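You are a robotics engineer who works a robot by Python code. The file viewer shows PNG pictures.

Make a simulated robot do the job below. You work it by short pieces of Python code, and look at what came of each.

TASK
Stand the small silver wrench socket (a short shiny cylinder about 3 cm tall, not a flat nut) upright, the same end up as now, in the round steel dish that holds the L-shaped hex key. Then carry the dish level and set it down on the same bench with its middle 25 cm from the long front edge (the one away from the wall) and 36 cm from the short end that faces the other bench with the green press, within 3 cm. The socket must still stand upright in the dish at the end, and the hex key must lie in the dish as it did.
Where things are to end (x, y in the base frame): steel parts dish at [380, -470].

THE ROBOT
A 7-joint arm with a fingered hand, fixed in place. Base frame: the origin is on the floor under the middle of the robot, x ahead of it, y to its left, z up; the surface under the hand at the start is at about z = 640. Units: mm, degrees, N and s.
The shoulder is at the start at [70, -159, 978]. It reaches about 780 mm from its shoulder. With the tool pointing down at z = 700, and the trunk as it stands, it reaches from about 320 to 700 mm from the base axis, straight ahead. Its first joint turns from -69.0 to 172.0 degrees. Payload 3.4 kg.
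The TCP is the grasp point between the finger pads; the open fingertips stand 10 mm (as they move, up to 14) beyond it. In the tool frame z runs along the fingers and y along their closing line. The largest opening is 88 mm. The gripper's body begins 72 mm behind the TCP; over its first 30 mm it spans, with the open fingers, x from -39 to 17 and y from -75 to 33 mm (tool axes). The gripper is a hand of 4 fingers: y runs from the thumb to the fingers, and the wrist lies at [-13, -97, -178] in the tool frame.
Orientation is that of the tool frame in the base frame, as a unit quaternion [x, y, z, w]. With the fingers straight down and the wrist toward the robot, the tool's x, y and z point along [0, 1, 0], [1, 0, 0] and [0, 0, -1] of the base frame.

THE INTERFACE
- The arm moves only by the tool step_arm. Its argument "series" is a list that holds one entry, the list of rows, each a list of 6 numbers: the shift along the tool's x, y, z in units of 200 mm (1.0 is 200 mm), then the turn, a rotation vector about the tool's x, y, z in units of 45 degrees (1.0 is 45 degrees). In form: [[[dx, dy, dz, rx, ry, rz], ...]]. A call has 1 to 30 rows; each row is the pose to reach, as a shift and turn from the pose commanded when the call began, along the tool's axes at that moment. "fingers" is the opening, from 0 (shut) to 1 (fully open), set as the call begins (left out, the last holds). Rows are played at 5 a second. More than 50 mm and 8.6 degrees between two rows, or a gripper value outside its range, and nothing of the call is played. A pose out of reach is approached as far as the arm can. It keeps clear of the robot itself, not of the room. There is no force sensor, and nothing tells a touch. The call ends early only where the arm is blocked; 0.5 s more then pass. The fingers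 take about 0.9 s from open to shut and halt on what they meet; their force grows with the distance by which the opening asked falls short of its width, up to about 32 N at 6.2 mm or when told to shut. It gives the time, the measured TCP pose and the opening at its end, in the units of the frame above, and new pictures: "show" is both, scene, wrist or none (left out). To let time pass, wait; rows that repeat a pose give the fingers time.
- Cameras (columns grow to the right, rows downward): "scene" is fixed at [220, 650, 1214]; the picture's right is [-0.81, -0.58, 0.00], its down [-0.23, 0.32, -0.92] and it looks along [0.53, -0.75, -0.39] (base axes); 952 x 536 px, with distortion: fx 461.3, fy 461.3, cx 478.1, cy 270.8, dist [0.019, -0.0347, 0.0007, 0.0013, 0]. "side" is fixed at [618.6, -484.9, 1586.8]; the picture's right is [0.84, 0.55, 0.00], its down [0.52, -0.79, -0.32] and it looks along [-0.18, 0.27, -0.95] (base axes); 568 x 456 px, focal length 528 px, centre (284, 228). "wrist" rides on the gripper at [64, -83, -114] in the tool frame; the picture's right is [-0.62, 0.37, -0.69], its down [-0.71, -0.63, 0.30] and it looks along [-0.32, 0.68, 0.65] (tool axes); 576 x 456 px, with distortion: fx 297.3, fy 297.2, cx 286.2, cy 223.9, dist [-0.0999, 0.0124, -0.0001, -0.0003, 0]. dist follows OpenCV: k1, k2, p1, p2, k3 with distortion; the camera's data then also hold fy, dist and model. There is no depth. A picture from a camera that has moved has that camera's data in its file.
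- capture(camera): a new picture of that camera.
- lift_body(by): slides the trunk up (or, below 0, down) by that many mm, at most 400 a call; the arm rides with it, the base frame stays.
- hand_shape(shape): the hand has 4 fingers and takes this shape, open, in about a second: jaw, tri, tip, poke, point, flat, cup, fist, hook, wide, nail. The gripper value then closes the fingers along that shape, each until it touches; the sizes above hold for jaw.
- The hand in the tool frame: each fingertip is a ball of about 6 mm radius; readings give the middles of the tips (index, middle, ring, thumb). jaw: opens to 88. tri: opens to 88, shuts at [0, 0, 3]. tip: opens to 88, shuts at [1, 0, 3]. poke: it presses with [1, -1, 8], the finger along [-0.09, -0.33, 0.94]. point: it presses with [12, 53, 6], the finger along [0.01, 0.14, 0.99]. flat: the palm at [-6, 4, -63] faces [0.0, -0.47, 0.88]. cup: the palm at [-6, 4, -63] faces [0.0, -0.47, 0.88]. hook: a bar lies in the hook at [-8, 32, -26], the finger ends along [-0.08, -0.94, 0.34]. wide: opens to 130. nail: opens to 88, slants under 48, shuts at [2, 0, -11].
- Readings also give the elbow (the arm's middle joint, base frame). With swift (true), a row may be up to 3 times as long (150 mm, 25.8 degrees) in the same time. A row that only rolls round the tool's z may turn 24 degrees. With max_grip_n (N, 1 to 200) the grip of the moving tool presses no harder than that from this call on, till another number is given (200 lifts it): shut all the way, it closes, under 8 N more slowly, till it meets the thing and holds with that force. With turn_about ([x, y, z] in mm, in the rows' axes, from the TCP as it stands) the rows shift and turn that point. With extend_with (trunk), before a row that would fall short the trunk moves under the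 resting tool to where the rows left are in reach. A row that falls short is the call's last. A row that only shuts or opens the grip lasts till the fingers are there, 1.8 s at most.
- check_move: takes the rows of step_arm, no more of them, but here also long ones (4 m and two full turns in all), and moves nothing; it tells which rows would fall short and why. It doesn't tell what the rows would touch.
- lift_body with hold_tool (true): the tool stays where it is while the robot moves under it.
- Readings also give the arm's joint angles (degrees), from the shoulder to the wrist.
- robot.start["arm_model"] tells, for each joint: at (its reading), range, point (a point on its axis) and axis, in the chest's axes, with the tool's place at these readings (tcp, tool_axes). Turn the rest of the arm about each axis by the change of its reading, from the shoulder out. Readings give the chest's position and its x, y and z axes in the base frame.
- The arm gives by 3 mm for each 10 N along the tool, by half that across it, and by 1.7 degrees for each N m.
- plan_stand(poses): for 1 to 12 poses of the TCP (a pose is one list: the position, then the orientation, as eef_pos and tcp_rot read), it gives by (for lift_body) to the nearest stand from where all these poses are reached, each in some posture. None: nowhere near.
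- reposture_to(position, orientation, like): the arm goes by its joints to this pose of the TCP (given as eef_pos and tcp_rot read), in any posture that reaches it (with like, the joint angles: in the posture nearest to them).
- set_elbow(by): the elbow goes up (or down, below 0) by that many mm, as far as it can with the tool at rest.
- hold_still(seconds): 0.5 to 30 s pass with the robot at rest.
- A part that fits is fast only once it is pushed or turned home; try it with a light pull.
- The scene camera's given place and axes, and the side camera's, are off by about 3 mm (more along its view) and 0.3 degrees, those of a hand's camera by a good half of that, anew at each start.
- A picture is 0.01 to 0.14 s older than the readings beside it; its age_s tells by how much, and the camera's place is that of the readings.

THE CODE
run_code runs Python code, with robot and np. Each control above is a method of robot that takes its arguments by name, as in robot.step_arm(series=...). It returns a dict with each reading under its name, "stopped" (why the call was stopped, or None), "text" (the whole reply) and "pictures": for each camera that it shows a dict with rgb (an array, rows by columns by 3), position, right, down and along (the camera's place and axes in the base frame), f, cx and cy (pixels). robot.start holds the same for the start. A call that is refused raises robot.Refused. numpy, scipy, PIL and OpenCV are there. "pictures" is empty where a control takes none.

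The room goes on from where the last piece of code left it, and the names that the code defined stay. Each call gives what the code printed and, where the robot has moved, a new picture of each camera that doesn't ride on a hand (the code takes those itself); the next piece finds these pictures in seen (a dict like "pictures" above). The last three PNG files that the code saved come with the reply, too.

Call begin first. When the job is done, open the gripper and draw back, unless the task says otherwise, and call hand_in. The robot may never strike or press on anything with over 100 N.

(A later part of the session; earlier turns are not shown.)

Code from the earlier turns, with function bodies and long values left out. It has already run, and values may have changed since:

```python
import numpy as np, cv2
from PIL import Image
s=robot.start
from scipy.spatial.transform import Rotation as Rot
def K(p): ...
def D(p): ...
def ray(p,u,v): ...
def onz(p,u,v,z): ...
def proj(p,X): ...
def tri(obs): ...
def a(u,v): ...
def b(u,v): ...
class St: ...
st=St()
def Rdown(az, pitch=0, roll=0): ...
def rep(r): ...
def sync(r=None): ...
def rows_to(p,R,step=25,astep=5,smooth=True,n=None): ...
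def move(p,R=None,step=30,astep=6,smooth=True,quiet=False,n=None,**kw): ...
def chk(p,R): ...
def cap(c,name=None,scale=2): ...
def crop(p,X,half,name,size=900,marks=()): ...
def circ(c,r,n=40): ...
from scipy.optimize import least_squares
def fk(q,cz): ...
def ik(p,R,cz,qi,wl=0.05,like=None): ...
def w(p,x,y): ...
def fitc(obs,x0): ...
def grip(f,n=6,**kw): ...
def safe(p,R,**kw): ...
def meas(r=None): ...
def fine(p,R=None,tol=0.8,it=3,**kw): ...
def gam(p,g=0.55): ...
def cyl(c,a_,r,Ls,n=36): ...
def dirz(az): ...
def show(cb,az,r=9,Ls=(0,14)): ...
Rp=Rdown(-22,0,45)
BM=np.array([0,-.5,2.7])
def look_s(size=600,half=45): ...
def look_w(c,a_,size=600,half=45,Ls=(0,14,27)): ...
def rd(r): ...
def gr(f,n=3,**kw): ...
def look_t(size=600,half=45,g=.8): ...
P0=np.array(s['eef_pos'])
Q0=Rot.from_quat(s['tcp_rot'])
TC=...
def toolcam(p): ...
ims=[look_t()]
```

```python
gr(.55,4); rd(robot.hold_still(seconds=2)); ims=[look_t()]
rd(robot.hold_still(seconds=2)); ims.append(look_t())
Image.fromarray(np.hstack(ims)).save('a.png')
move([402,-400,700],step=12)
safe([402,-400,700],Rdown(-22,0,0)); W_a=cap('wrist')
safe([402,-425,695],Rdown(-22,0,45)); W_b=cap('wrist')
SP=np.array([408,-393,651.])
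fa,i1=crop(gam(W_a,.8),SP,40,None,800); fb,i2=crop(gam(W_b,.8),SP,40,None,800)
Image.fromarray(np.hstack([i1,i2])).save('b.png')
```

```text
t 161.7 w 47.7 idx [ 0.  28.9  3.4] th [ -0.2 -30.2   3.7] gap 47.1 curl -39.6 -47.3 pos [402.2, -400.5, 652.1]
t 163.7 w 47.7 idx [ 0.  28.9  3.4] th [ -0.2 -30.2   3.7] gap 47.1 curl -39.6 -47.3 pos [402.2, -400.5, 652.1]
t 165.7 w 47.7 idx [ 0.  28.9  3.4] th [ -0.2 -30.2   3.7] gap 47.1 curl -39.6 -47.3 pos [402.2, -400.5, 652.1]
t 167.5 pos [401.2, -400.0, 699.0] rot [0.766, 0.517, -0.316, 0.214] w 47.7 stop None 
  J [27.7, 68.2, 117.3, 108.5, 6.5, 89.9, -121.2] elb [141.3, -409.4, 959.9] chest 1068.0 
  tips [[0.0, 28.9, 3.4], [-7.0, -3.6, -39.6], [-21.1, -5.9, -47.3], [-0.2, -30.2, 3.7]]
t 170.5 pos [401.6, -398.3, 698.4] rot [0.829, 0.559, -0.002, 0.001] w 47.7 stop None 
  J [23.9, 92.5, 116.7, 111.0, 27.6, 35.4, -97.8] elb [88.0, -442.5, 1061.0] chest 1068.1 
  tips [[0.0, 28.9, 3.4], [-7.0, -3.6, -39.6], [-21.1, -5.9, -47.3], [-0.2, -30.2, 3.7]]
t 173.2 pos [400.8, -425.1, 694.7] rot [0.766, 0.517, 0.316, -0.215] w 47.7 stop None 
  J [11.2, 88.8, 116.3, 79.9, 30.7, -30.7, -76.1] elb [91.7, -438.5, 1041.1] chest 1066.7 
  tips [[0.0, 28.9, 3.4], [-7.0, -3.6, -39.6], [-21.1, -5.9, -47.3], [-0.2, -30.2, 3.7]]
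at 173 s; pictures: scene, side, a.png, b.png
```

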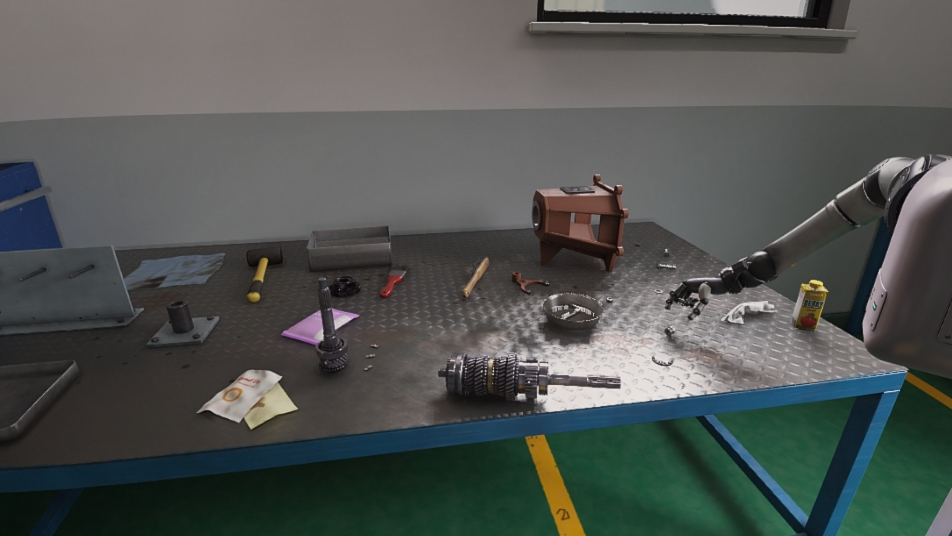

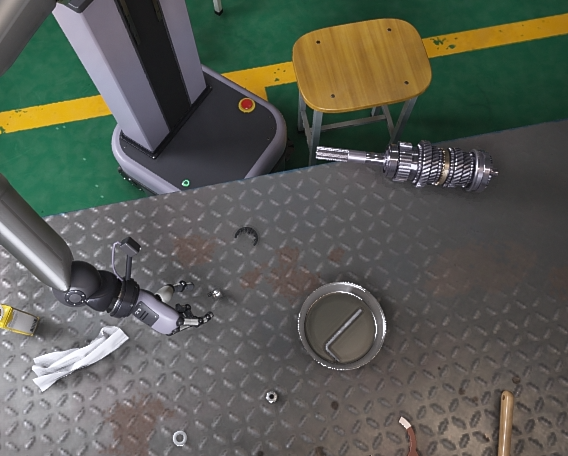

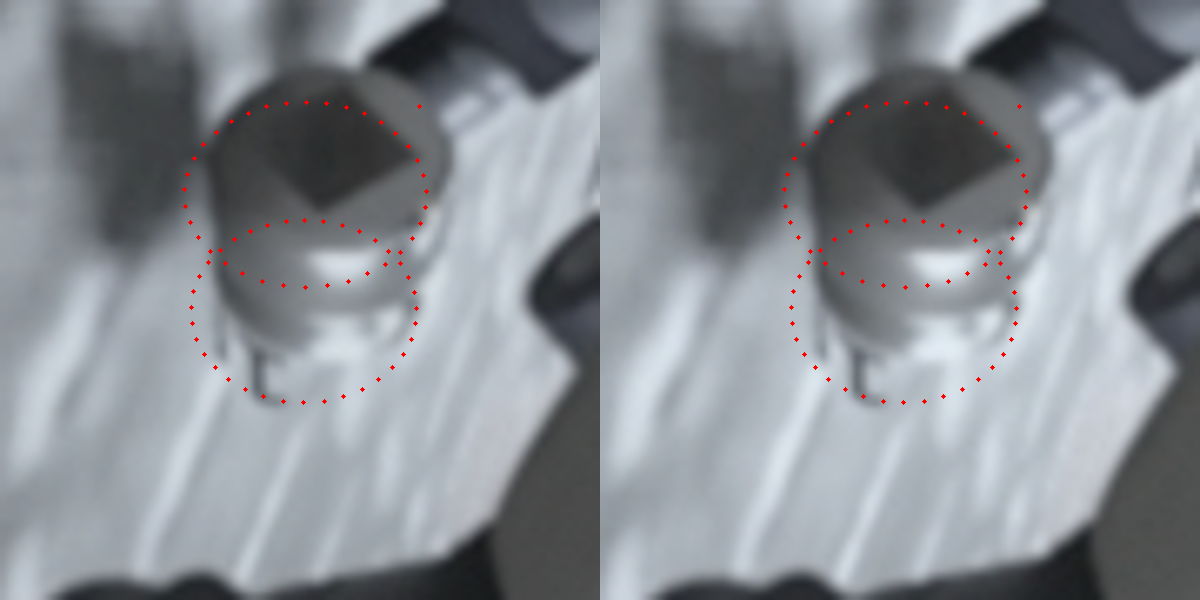

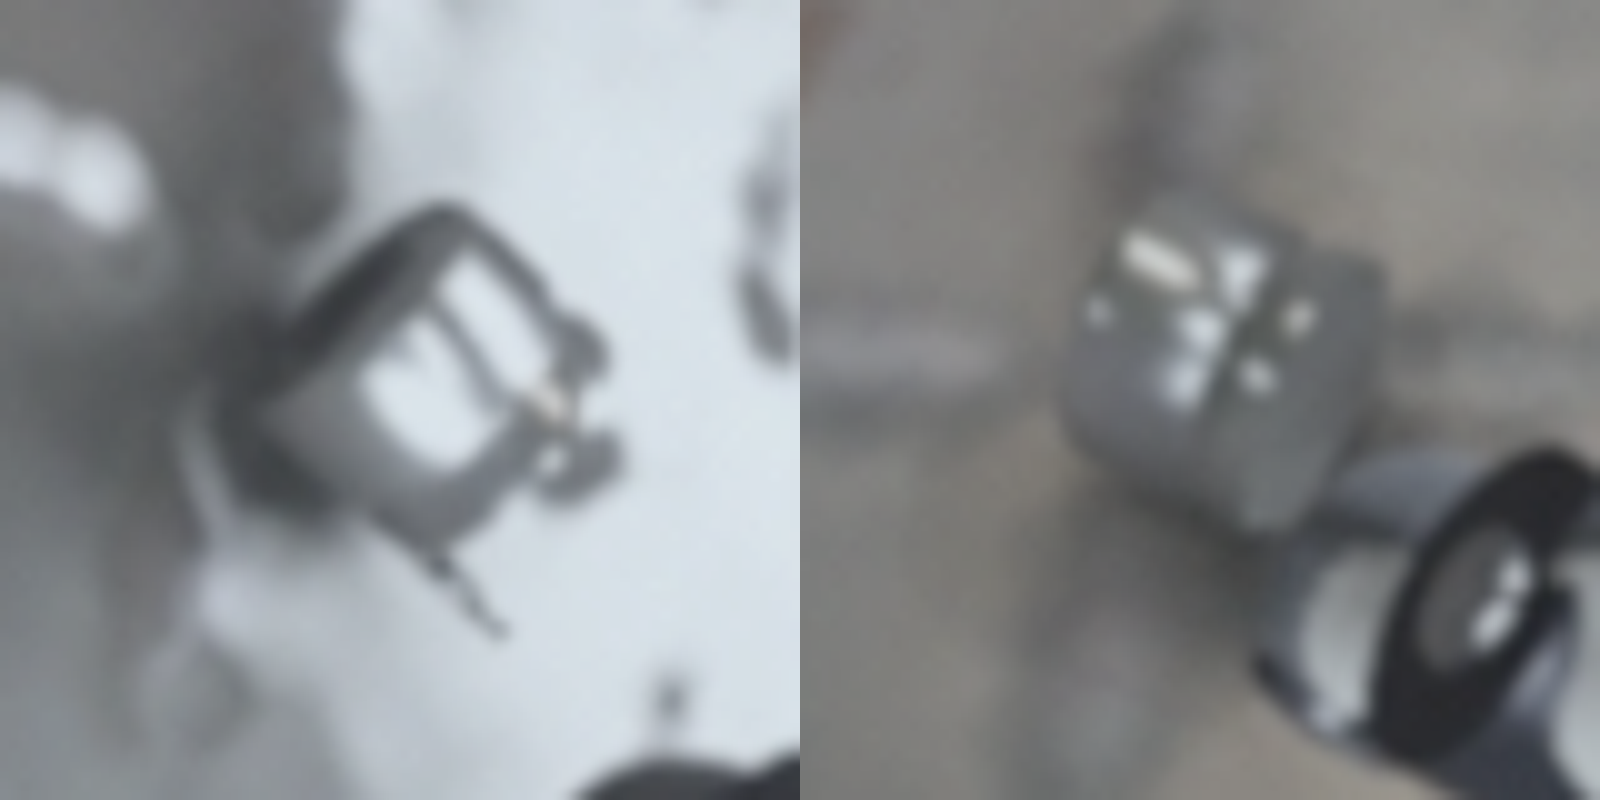

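```python
cb,res=tri([fa(357,305),fb(328,312)]); print(cb,res)
move([402,-410,675],Rp,quiet=True)
W_c=cap('wrist')
def show(cb,ax,views):
    ims=[crop(gam(W,.8),SP,40,None,600,marks=cyl(cb,ax,8.7,(0,14)))[1] for W in views]
    Image.fromarray(np.hstack(ims)).save('a.png')
ax=dirz(-113); show(cb,ax,(W_a,W_b,W_c))
fc,_=crop(gam(W_c,.8),SP,40,'b.png',800)
```

```text
[ 412.8 -387.5  653.1] [np.float64(0.6), np.float64(0.6)]
at 174 s; pictures: scene, side, a.png, b.png
```

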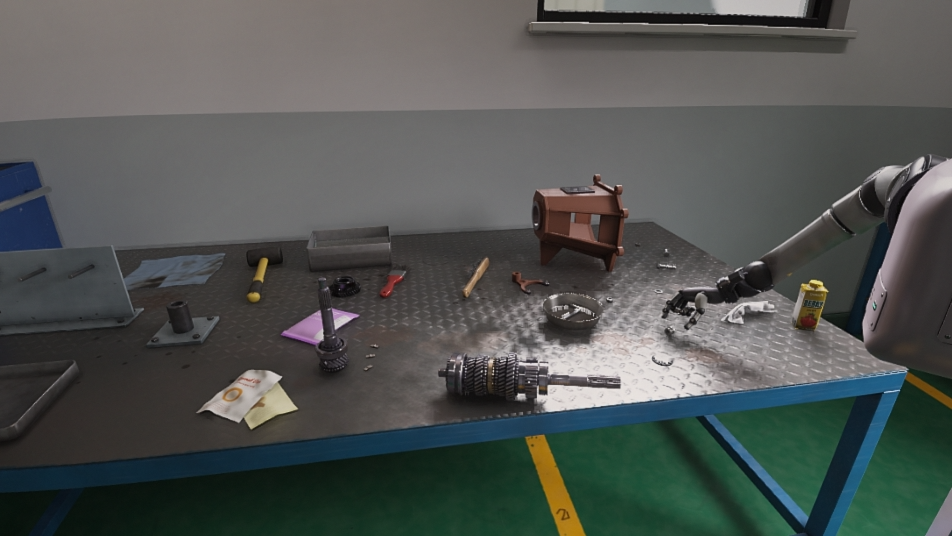

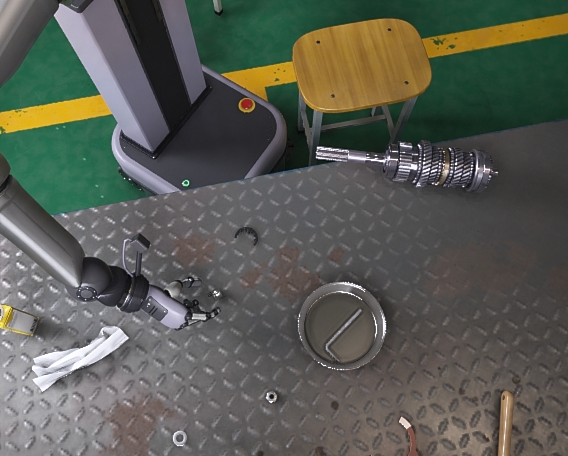

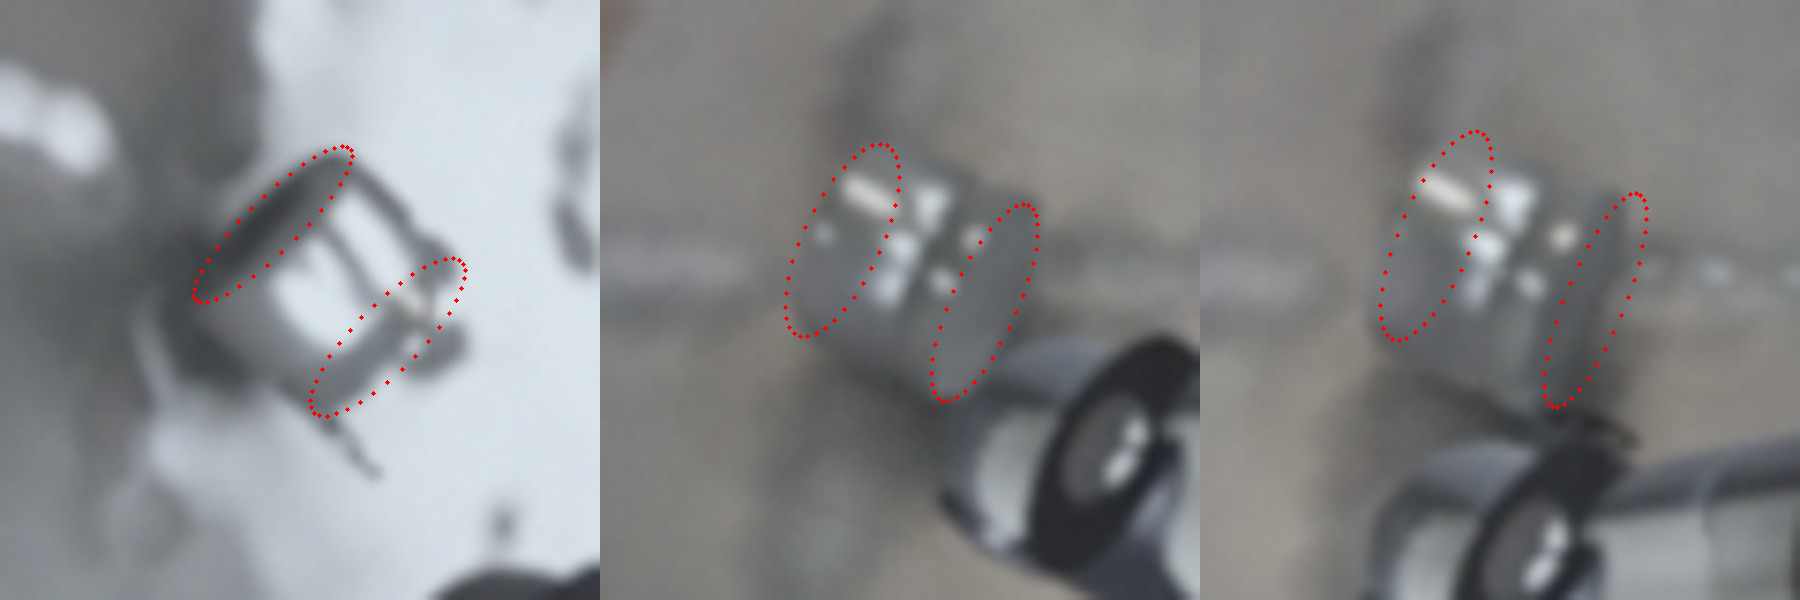

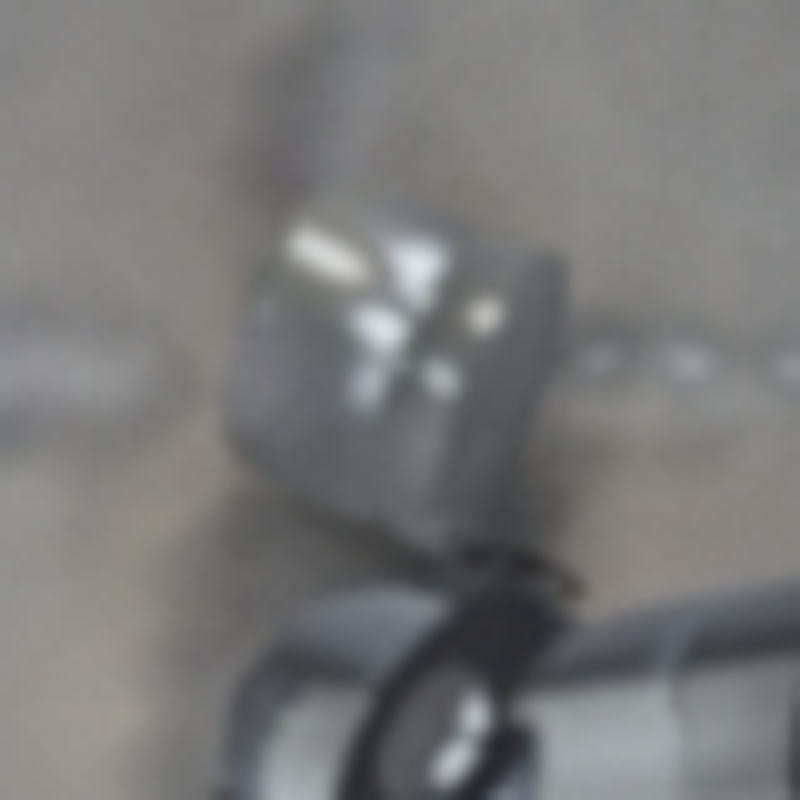

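```python
cb=np.array([412.3,-387.3,651.8]); Rp2=Rdown(-23,0,45)
G=cb+18.5*ax; G[2]=650.8; Pg=G-Rp2.apply(BM); print(Pg)
move(Pg+[0,0,20],Rp2,quiet=True); gr(.42,2,max_grip_n=3)
rd(move(Pg+[0,0,6],Rp2,step=6,quiet=True)); ims=[look_w(cb,ax,800,50)]
rd(move(Pg,Rp2,step=3,quiet=True)); ims.append(look_w(cb,ax,800,50))
Image.fromarray(np.hstack(ims)).save('a.png')
```

```text
[ 404.8 -406.3  652.7]
t 176.0 w 37.6 idx [-0.1 23.2  3. ] th [ -0.1 -25.7   1.3] gap 36.9 curl -40.6 -46.0 pos [404.2, -405.7, 672.8]
t 177.1 w 37.8 idx [-0.1 23.2  3. ] th [ -0.1 -25.7   1.3] gap 36.9 curl -40.0 -46.6 pos [404.1, -406.5, 658.6]
t 178.2 w 37.8 idx [-0.1 23.2  3. ] th [ -0.1 -25.7   1.3] gap 36.9 curl -40.0 -46.6 pos [403.7, -406.4, 652.8]
at 178 s; pictures: scene, side, a.png
```

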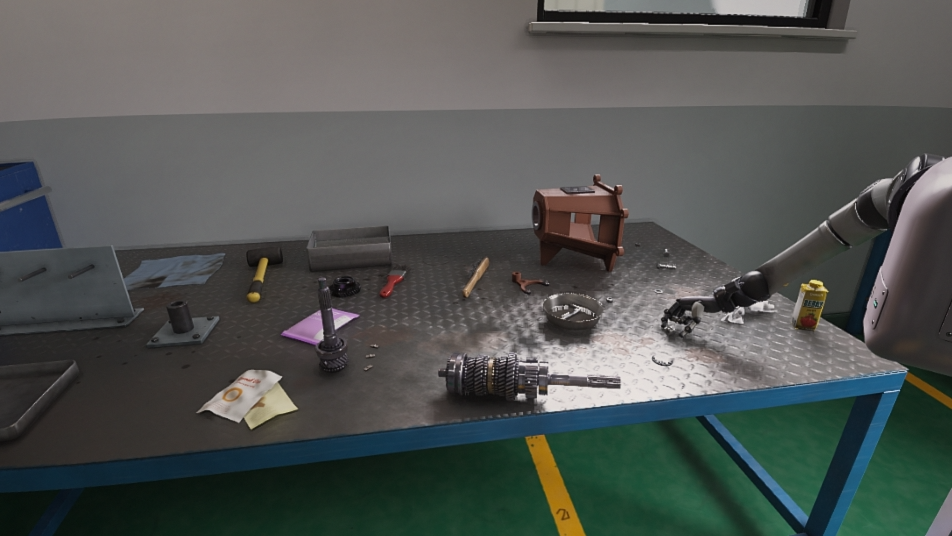

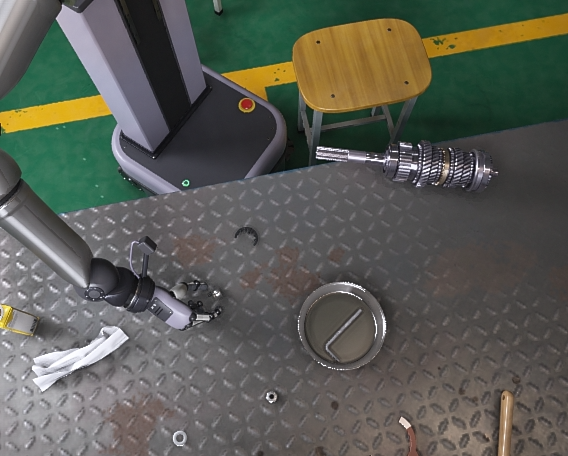

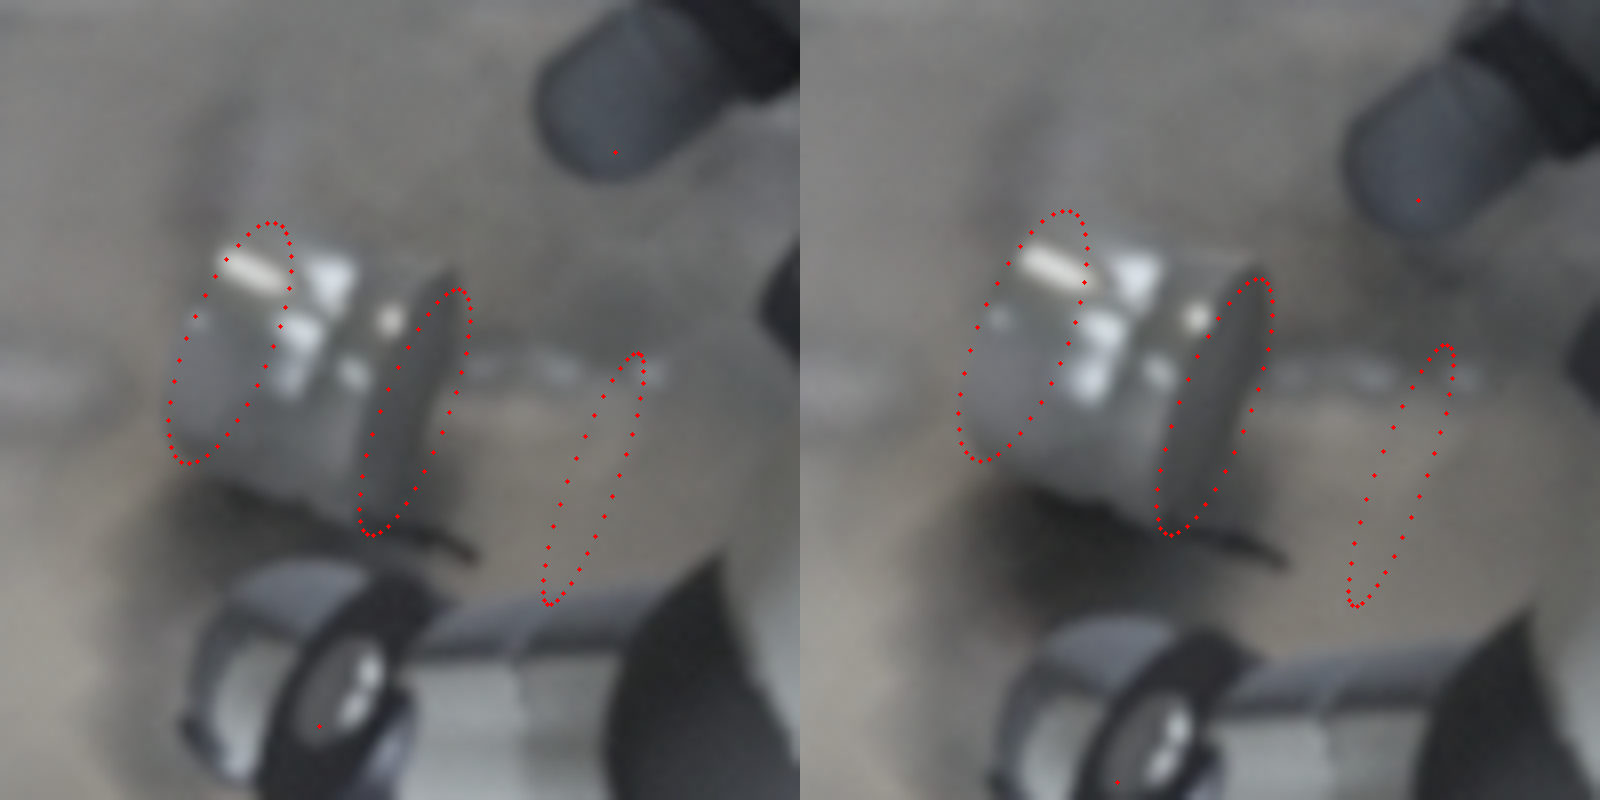

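```python
move(st.p+[0.8,-0.2,0],n=3,quiet=True)
gr(0.3,3,max_grip_n=3)
ims=[]
gr(0,5,max_grip_n=3); rd(robot.hold_still(seconds=1))
gr(0,5,max_grip_n=5); ims.append(look_w(cb,ax))
P,Q=meas(); cT=Q.inv().apply(cb-P); aT=Q.inv().apply(ax); print(cT,aT); pickP=P
rd(move(st.p+[0,0,5],step=2,quiet=True)); ims.append(look_t())
rd(move(st.p+[0,0,12],step=4,quiet=True)); ims.append(look_t())
Image.fromarray(np.hstack(ims)).save('a.png')
```

```text
t 180.7 w 27.2 idx [ 0.5 18.6  3.2] th [  0.2 -19.9   2. ] gap 26.5 curl -40.0 -46.6 pos [405.1, -405.7, 652.2]
t 182.1 w 23.0 idx [ 0.  17.9  3. ] th [  0.5 -17.8   1.8] gap 23.7 curl -43.1 -51.5 pos [405.1, -405.7, 652.1]
t 183.1 w 23.0 idx [ 0.  17.9  3. ] th [  0.5 -17.8   1.8] gap 23.7 curl -43.1 -51.5 pos [405.1, -405.7, 652.1]
t 184.2 w 22.1 idx [ 0.  15.8  3.1] th [  1.5 -17.1   2. ] gap 20.9 curl -47.2 -53.9 pos [405.1, -405.7, 652.1]
[13.8 -0.6 14.1] [-0.7  0.  -0.7]
t 185.5 w 22.1 idx [ 0.  15.8  3.1] th [  1.5 -17.1   2. ] gap 20.9 curl -47.2 -53.9 pos [405.4, -405.4, 658.0]
t 187.0 w 21.0 idx [ 0.  15.8  3.1] th [ -1.  -16.9   3.4] gap 20.7 curl -47.7 -53.9 pos [405.8, -407.1, 670.0]
at 187 s; pictures: scene, side, a.png
```

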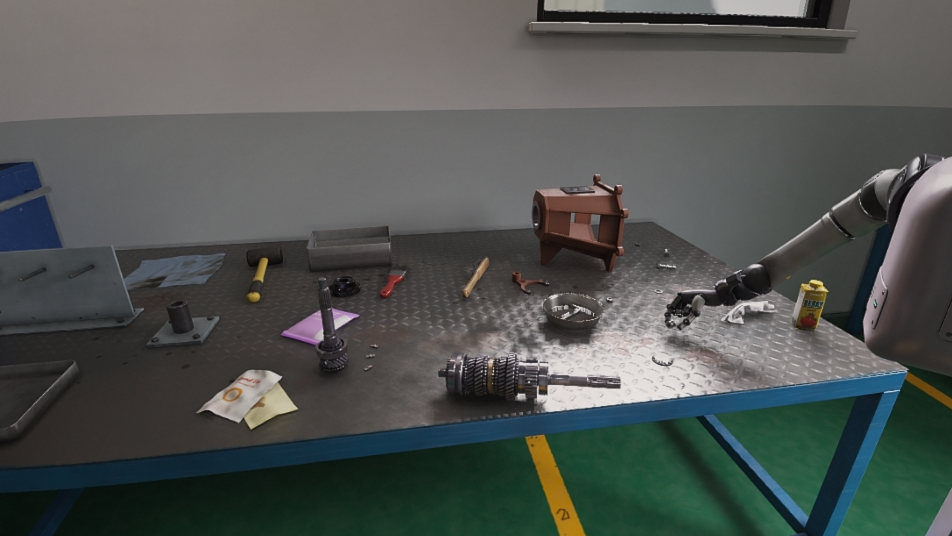

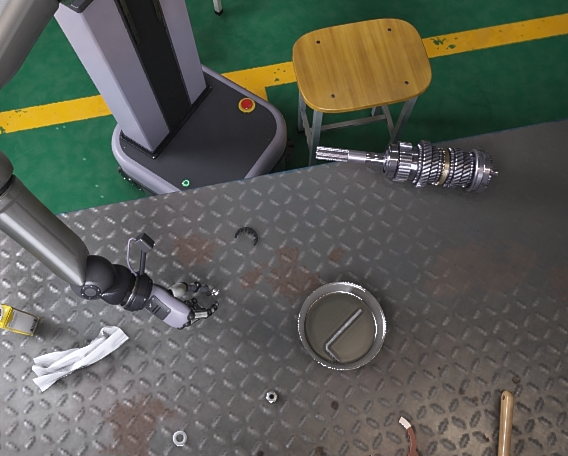

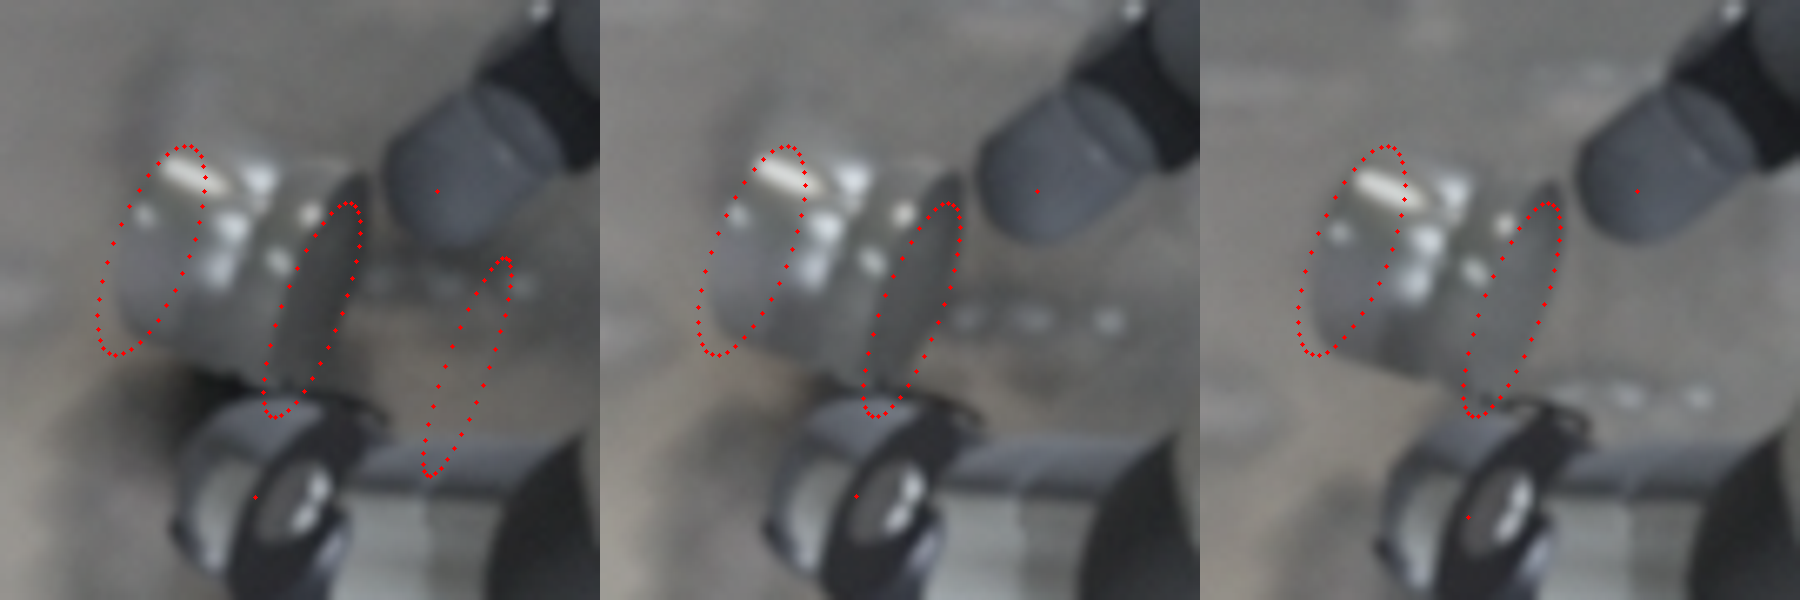

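```python
move([420,-400,695],Rp2,step=15,quiet=True)
safe([420,-400,695],Rdown(-23,0,0),astep=5); T1=toolcam(cap('wrist')); Dm=cap('side'); Sm=cap('scene'); Pm,Qm=meas()
safe([420,-400,695],Rdown(-23,0,-45),astep=5); T2=toolcam(cap('wrist'))
f1_,i1=crop(gam(T1,.8),cT+8*aT,32,None,900); f2_,i2=crop(gam(T2,.8),cT+8*aT,32,None,900)
Image.fromarray(np.hstack([i1,i2])).save('a.png')
```

```text
t 192.1 pos [419.6, -400.8, 695.0] rot [0.834, 0.551, 0.002, 0.002] w 21.5 stop None 
  J [10.9, 86.3, 131.7, 105.4, 28.2, 36.7, -101.3] elb [97.4, -436.3, 1044.4] chest 1079.4 
  tips [[-0.4, 16.3, 3.6], [-6.9, -3.0, -45.1], [-21.3, -5.2, -52.5], [0.2, -16.9, 1.9]]
t 195.6 pos [419.7, -400.9, 695.5] rot [0.77, 0.509, -0.322, 0.211] w 20.1 stop None 
  J [29.4, 63.3, 117.0, 101.6, 5.8, 88.7, -122.6] elb [153.2, -397.8, 957.1] chest 1079.2 
  tips [[-0.5, 15.4, 3.8], [-6.9, -3.0, -45.1], [-20.8, -4.9, -51.5], [0.3, -16.9, 2.4]]
at 196 s; pictures: scene, side, a.png
```

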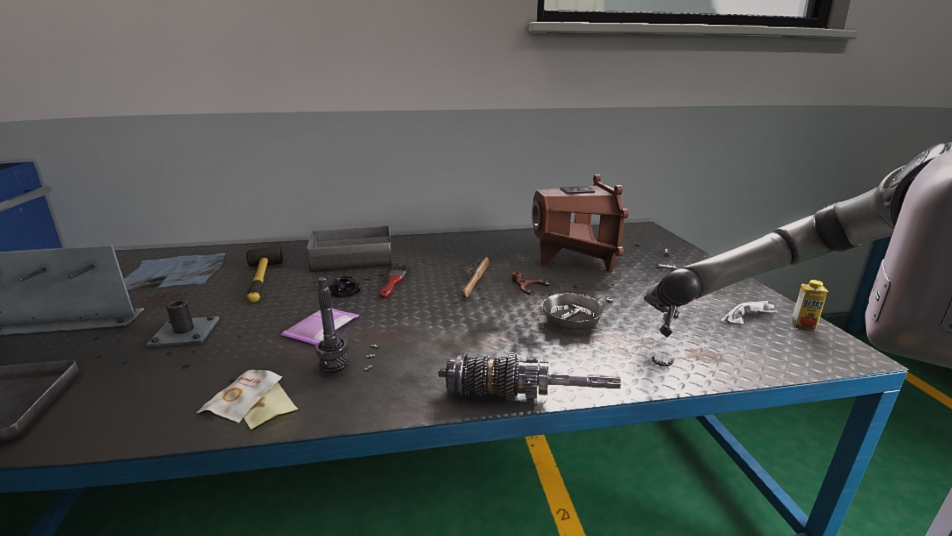

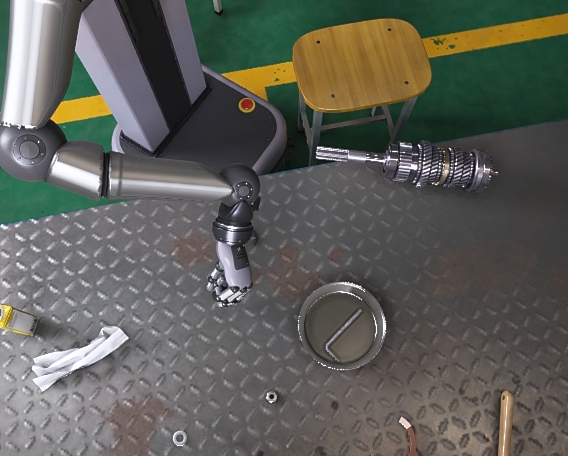

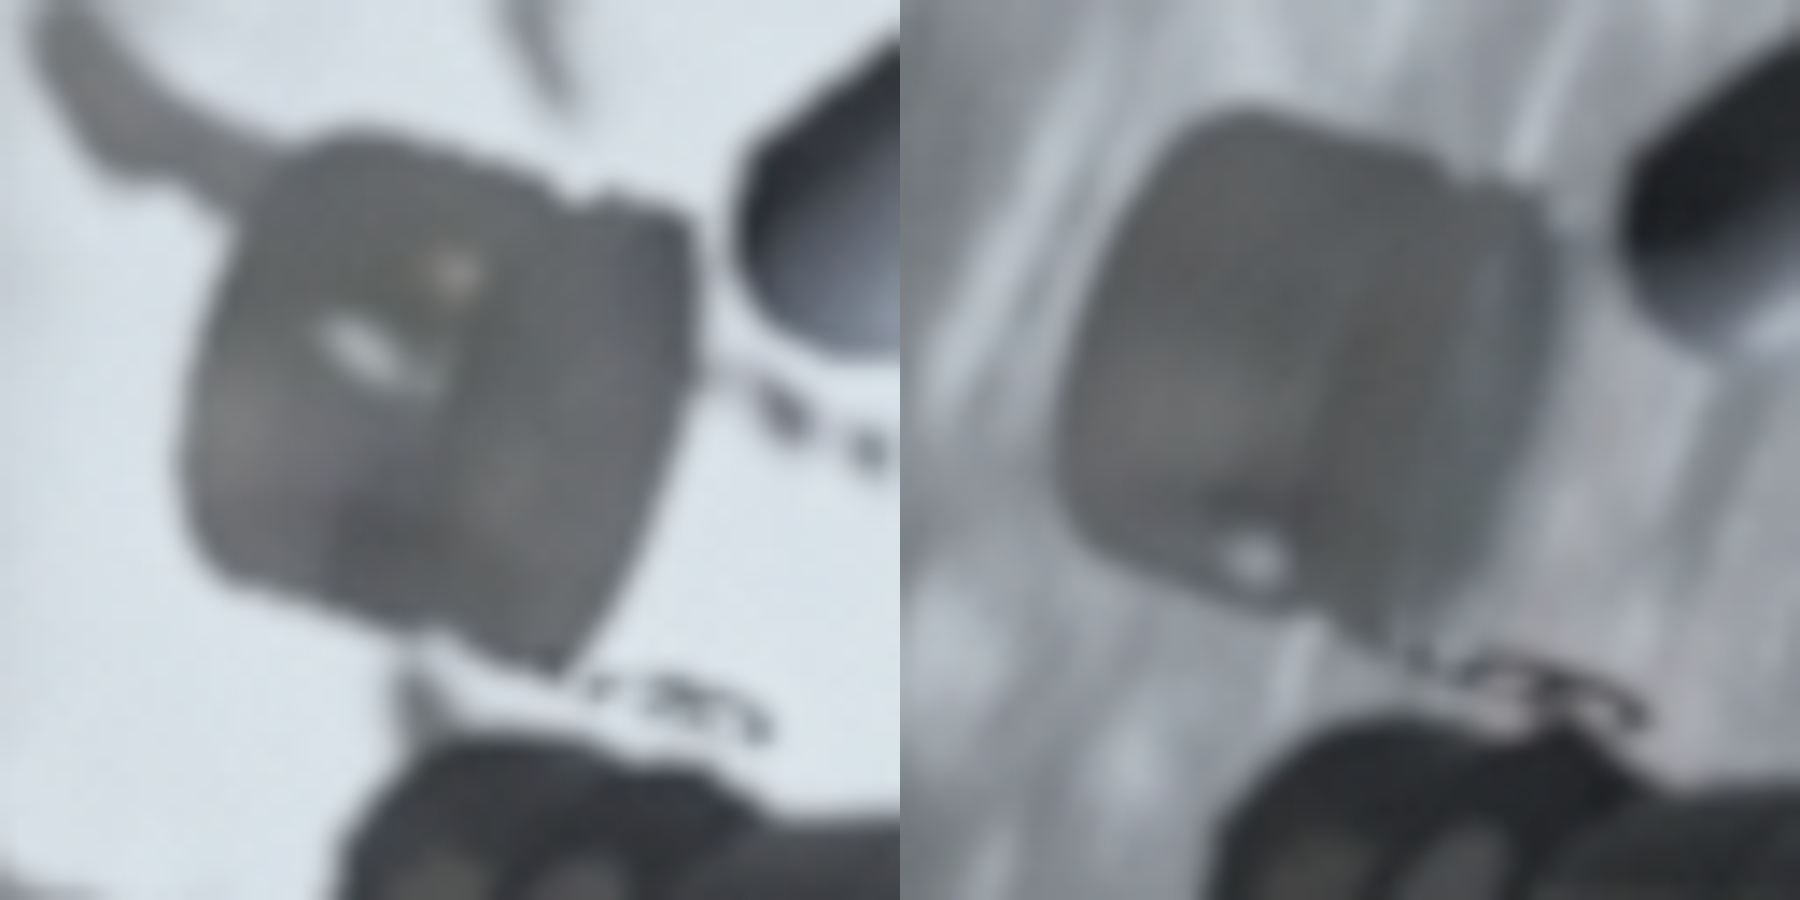

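```python
def silfit(f,pts,c0,a0,free_r=False):
    obs=np.array([f(*p)[1:] for p in pts]); cam=f(0,0)[0]
    u=np.cross(a0,[0,1,0]); u/=np.linalg.norm(u); v=np.cross(a0,u)
    def model(x):
        a_=a0+np.radians(x[3])*u+np.radians(x[4])*v; a_/=np.linalg.norm(a_)
        return c0+x[:3],a_
    def res(x):
        c,a_=model(x)
        pp=proj(cam,np.vstack(cyl(c,a_,x[5],(0,),120)+cyl(c,a_,x[5]+.2,(x[6],),120)))
        h=cv2.convexHull((pp*100).astype(np.float32))
        return np.r_[[cv2.pointPolygonTest(h,(float(o[0]*100),float(o[1]*100)),True)/100 for o in obs],x[:3]*0.1,(x[5]-8.7)*.5,(x[6]-14)*.2]
    o=least_squares(res,[0,0,0,0,0,8.7,14],diff_step=None,x_scale=1,jac='3-point',method='trf') if False else least_squares(res,[.1,.1,.1,.1,.1,8.7,14],jac=lambda x:np.array([(res(x+e*.05)-res(x-e*.05))/.1 for e in np.eye(7)]).T)
    c,a_=model(o.x); cov=np.linalg.inv(o.jac.T@o.jac)*0.25**2
    print('x',o.x,'sd',np.sqrt(np.diag(cov)),'rms',o.fun[:len(obs)].std().round(2),'u',u,'v',v)
    return c,a_
p1=[(290,150),(235,225),(200,320),(175,450),(190,540),(230,588),(360,127),(450,150),(540,177),(260,595),(330,615),(405,637),(695,220),(703,300),(695,390),(660,510),(610,610),(570,670),(630,192),(490,662)]
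c1,a1=silfit(f1_,p1,cT,aT)
p2=[(x-900,y) for x,y in [(1185,125),(1120,215),(1075,320),(1052,440),(1062,515),(1100,562),(1250,102),(1340,128),(1430,155),(1160,582),(1260,612),(1545,205),(1568,280),(1555,390),(1520,490),(1480,580),(1380,650)]]
c2,a2=silfit(f2_,p2,cT,aT)
for c,a_ in ((cT,aT),(c1,a1),(c2,a2)):
    wv=st.R.apply(a_); print(c,np.round(a_*100,1),'world lean deg',np.degrees(wv[:2]))
Image.fromarray(np.hstack([crop(gam(T1,.8),cT+8*aT,32,None,900,marks=cyl(c1,a1,8.7,(0,14)))[1],crop(gam(T2,.8),cT+8*aT,32,None,900,marks=cyl(c2,a2,8.7,(0,14)))[1]])).save('a.png')
```

```text
x [ 0.3  1.5 -0.4  4.2 -2.8  8.8 13.3] sd [0.8 1.2 1.9 1.1 0.9 0.1 0.3] rms 0.2 u [ 0.7  0.  -0.7] v [-0. -1. -0.]
x [ 1.   1.9 -0.3  5.5 -0.2  8.9 11.8] sd [0.7 1.3 1.9 1.3 1.  0.1 0.3] rms 0.22 u [ 0.7  0.  -0.7] v [-0. -1. -0.]
[13.8 -0.6 14.1] [-70.9   0.  -70.5] world lean deg [-0.  -0.1]
[14.1  0.9 13.8] [-65.4   4.9 -75.5] world lean deg [4.2 2.7]
[14.8  1.3 13.9] [-63.8   0.3 -77. ] world lean deg [2.3 4.9]
at 196 s; pictures: a.png
```

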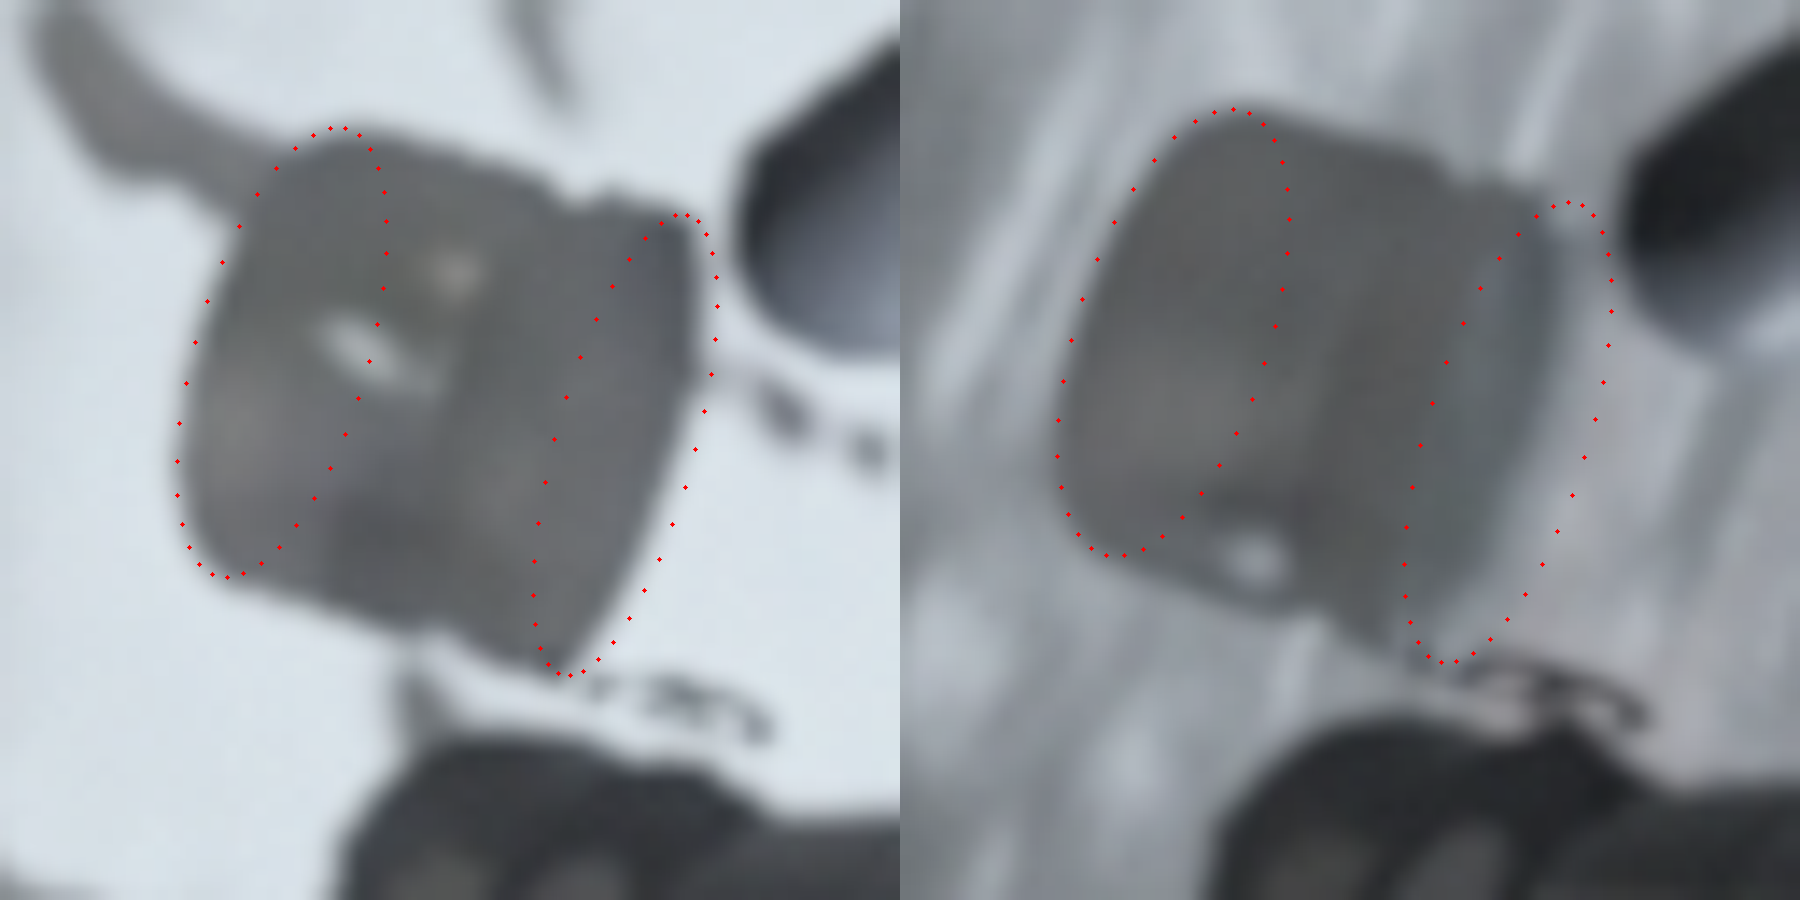

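```python
aT=np.array([-.655,.02,-.755]); aT/=np.linalg.norm(aT); cT=np.array([14.4,1.1,13.9])
Rb=Rdown(-23,0,-45); wv=Rb.apply(aT); k=np.cross(wv,[0,0,1]); Rpl=Rot.from_rotvec(k/np.linalg.norm(k)*np.arcsin(np.linalg.norm(k)))*Rb
print(Rpl.apply(aT),Rpl.apply(cT))
B=np.array([605,-324,653.5]); Ppl=B-Rpl.apply(cT); print(Ppl)
safe([440,-390,745],Rpl,step=20)
safe([Ppl[0],Ppl[1],735],Rpl,step=20)
W=cap('wrist','a.png')
```

```text
[0. 0. 1.] [  2.1   1.  -19.9]
[ 602.9 -325.   673.4]
t 197.3 pos [438.1, -389.6, 745.7] rot [0.784, 0.513, -0.286, 0.2] w 20.1 stop None 
  J [32.1, 66.1, 122.0, 107.7, 10.9, 90.8, -125.3] elb [153.4, -407.7, 972.7] chest 1079.6 
  tips [[-0.5, 15.4, 3.8], [-6.9, -3.0, -45.1], [-20.8, -4.9, -51.5], [0.3, -16.9, 2.4]]
t 200.7 pos [602.7, -326.2, 733.1] rot [0.784, 0.513, -0.287, 0.2] w 1.4 stop None 
  J [53.4, 30.6, 117.8, 59.4, 5.4, 82.0, -138.0] elb [279.7, -279.5, 940.5] chest 1079.8 
  tips [[0.0, 7.3, 3.7], [-7.1, -2.5, -39.0], [-21.0, -6.2, -46.4], [-0.2, -6.8, 3.2]]
at 201 s; pictures: scene, side, a.png
```

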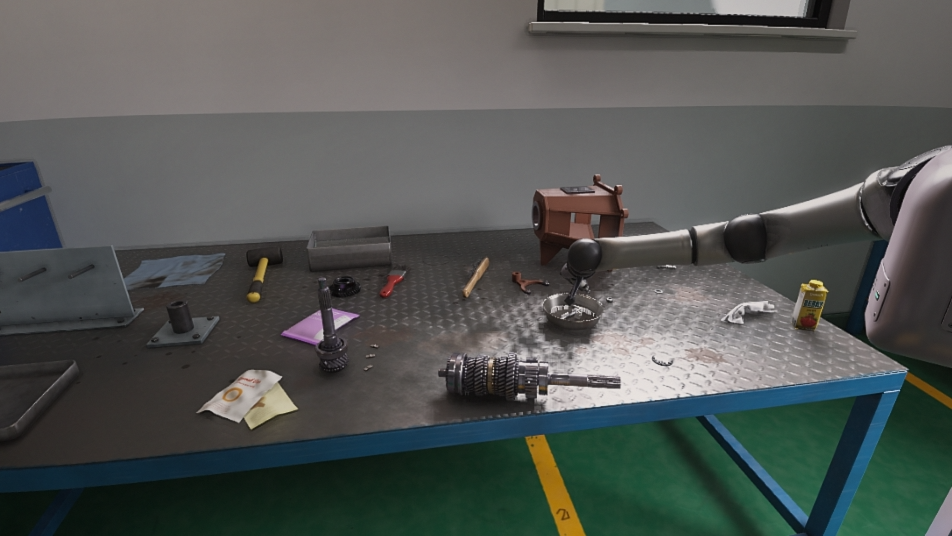

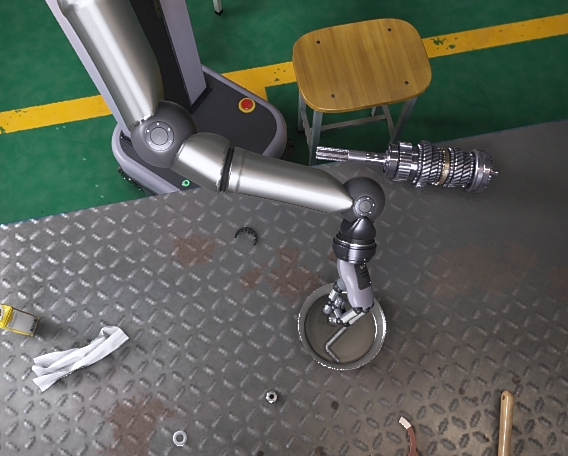

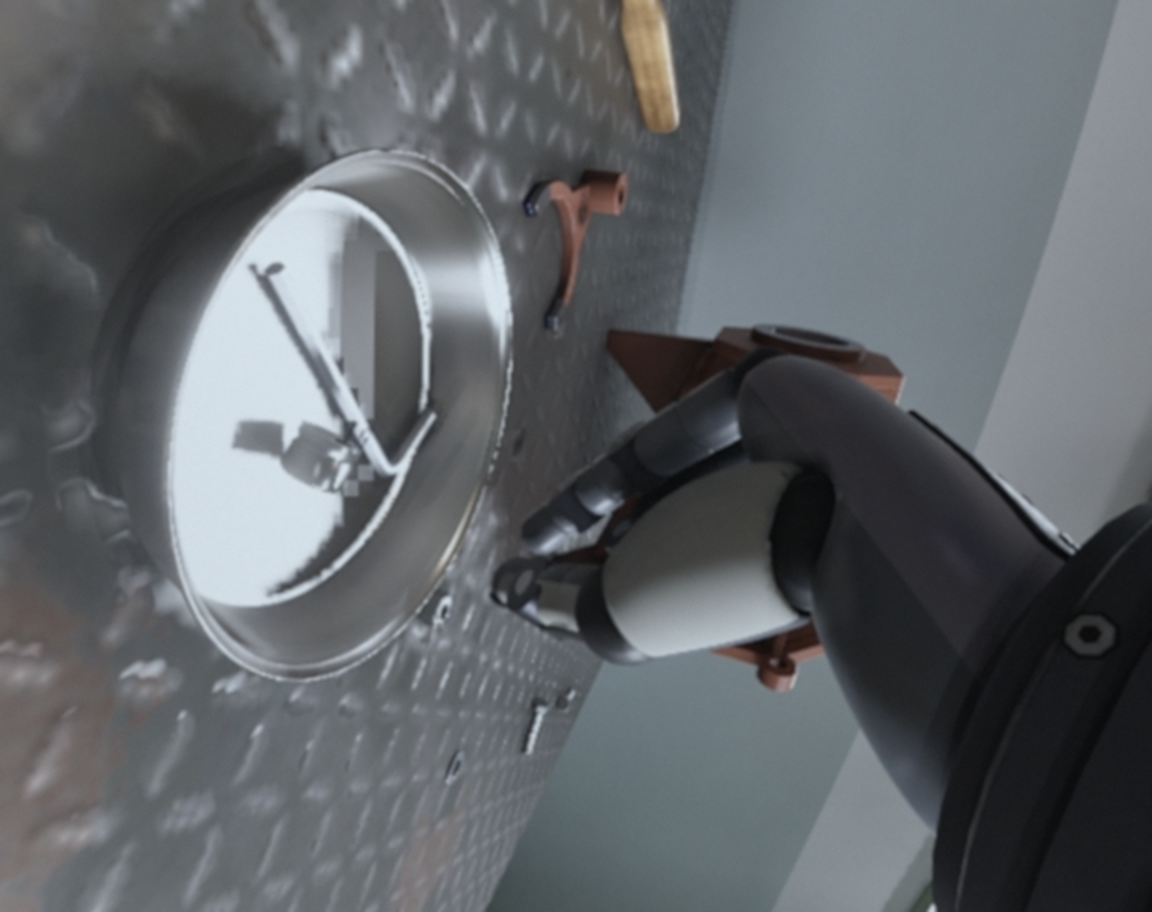

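```python
Wd=W
fd,i1=crop(gam(Wd,.9),[612,-325,662],60,'b.png')
safe([570,-345,760],Rdown(-23,0,0))
We=cap('wrist'); fe,i2=crop(gam(We,.9),[622,-325,662],75,'c.png')
Dd=cap('side'); S=cap('scene')
Image.fromarray(np.hstack([crop(gam(Dd,.8),[627,-321,662],50,None,800)[1],crop(gam(S,.8),[627,-321,662],35,None,800)[1]])).save('a.png')
```

```text
t 203.4 pos [569.2, -345.2, 759.7] rot [0.834, 0.551, 0.0, -0.001] w 0.0 stop None 
  J [49.1, 61.6, 119.9, 85.9, 42.5, 56.9, -125.3] elb [196.8, -392.7, 985.9] chest 1078.9 
  tips [[1.1, 3.6, 4.2], [-7.3, -2.8, -48.6], [-21.1, -3.2, -54.0], [-0.1, -4.0, 1.8]]
at 203 s; pictures: scene, side, b.png, c.png, a.png
```

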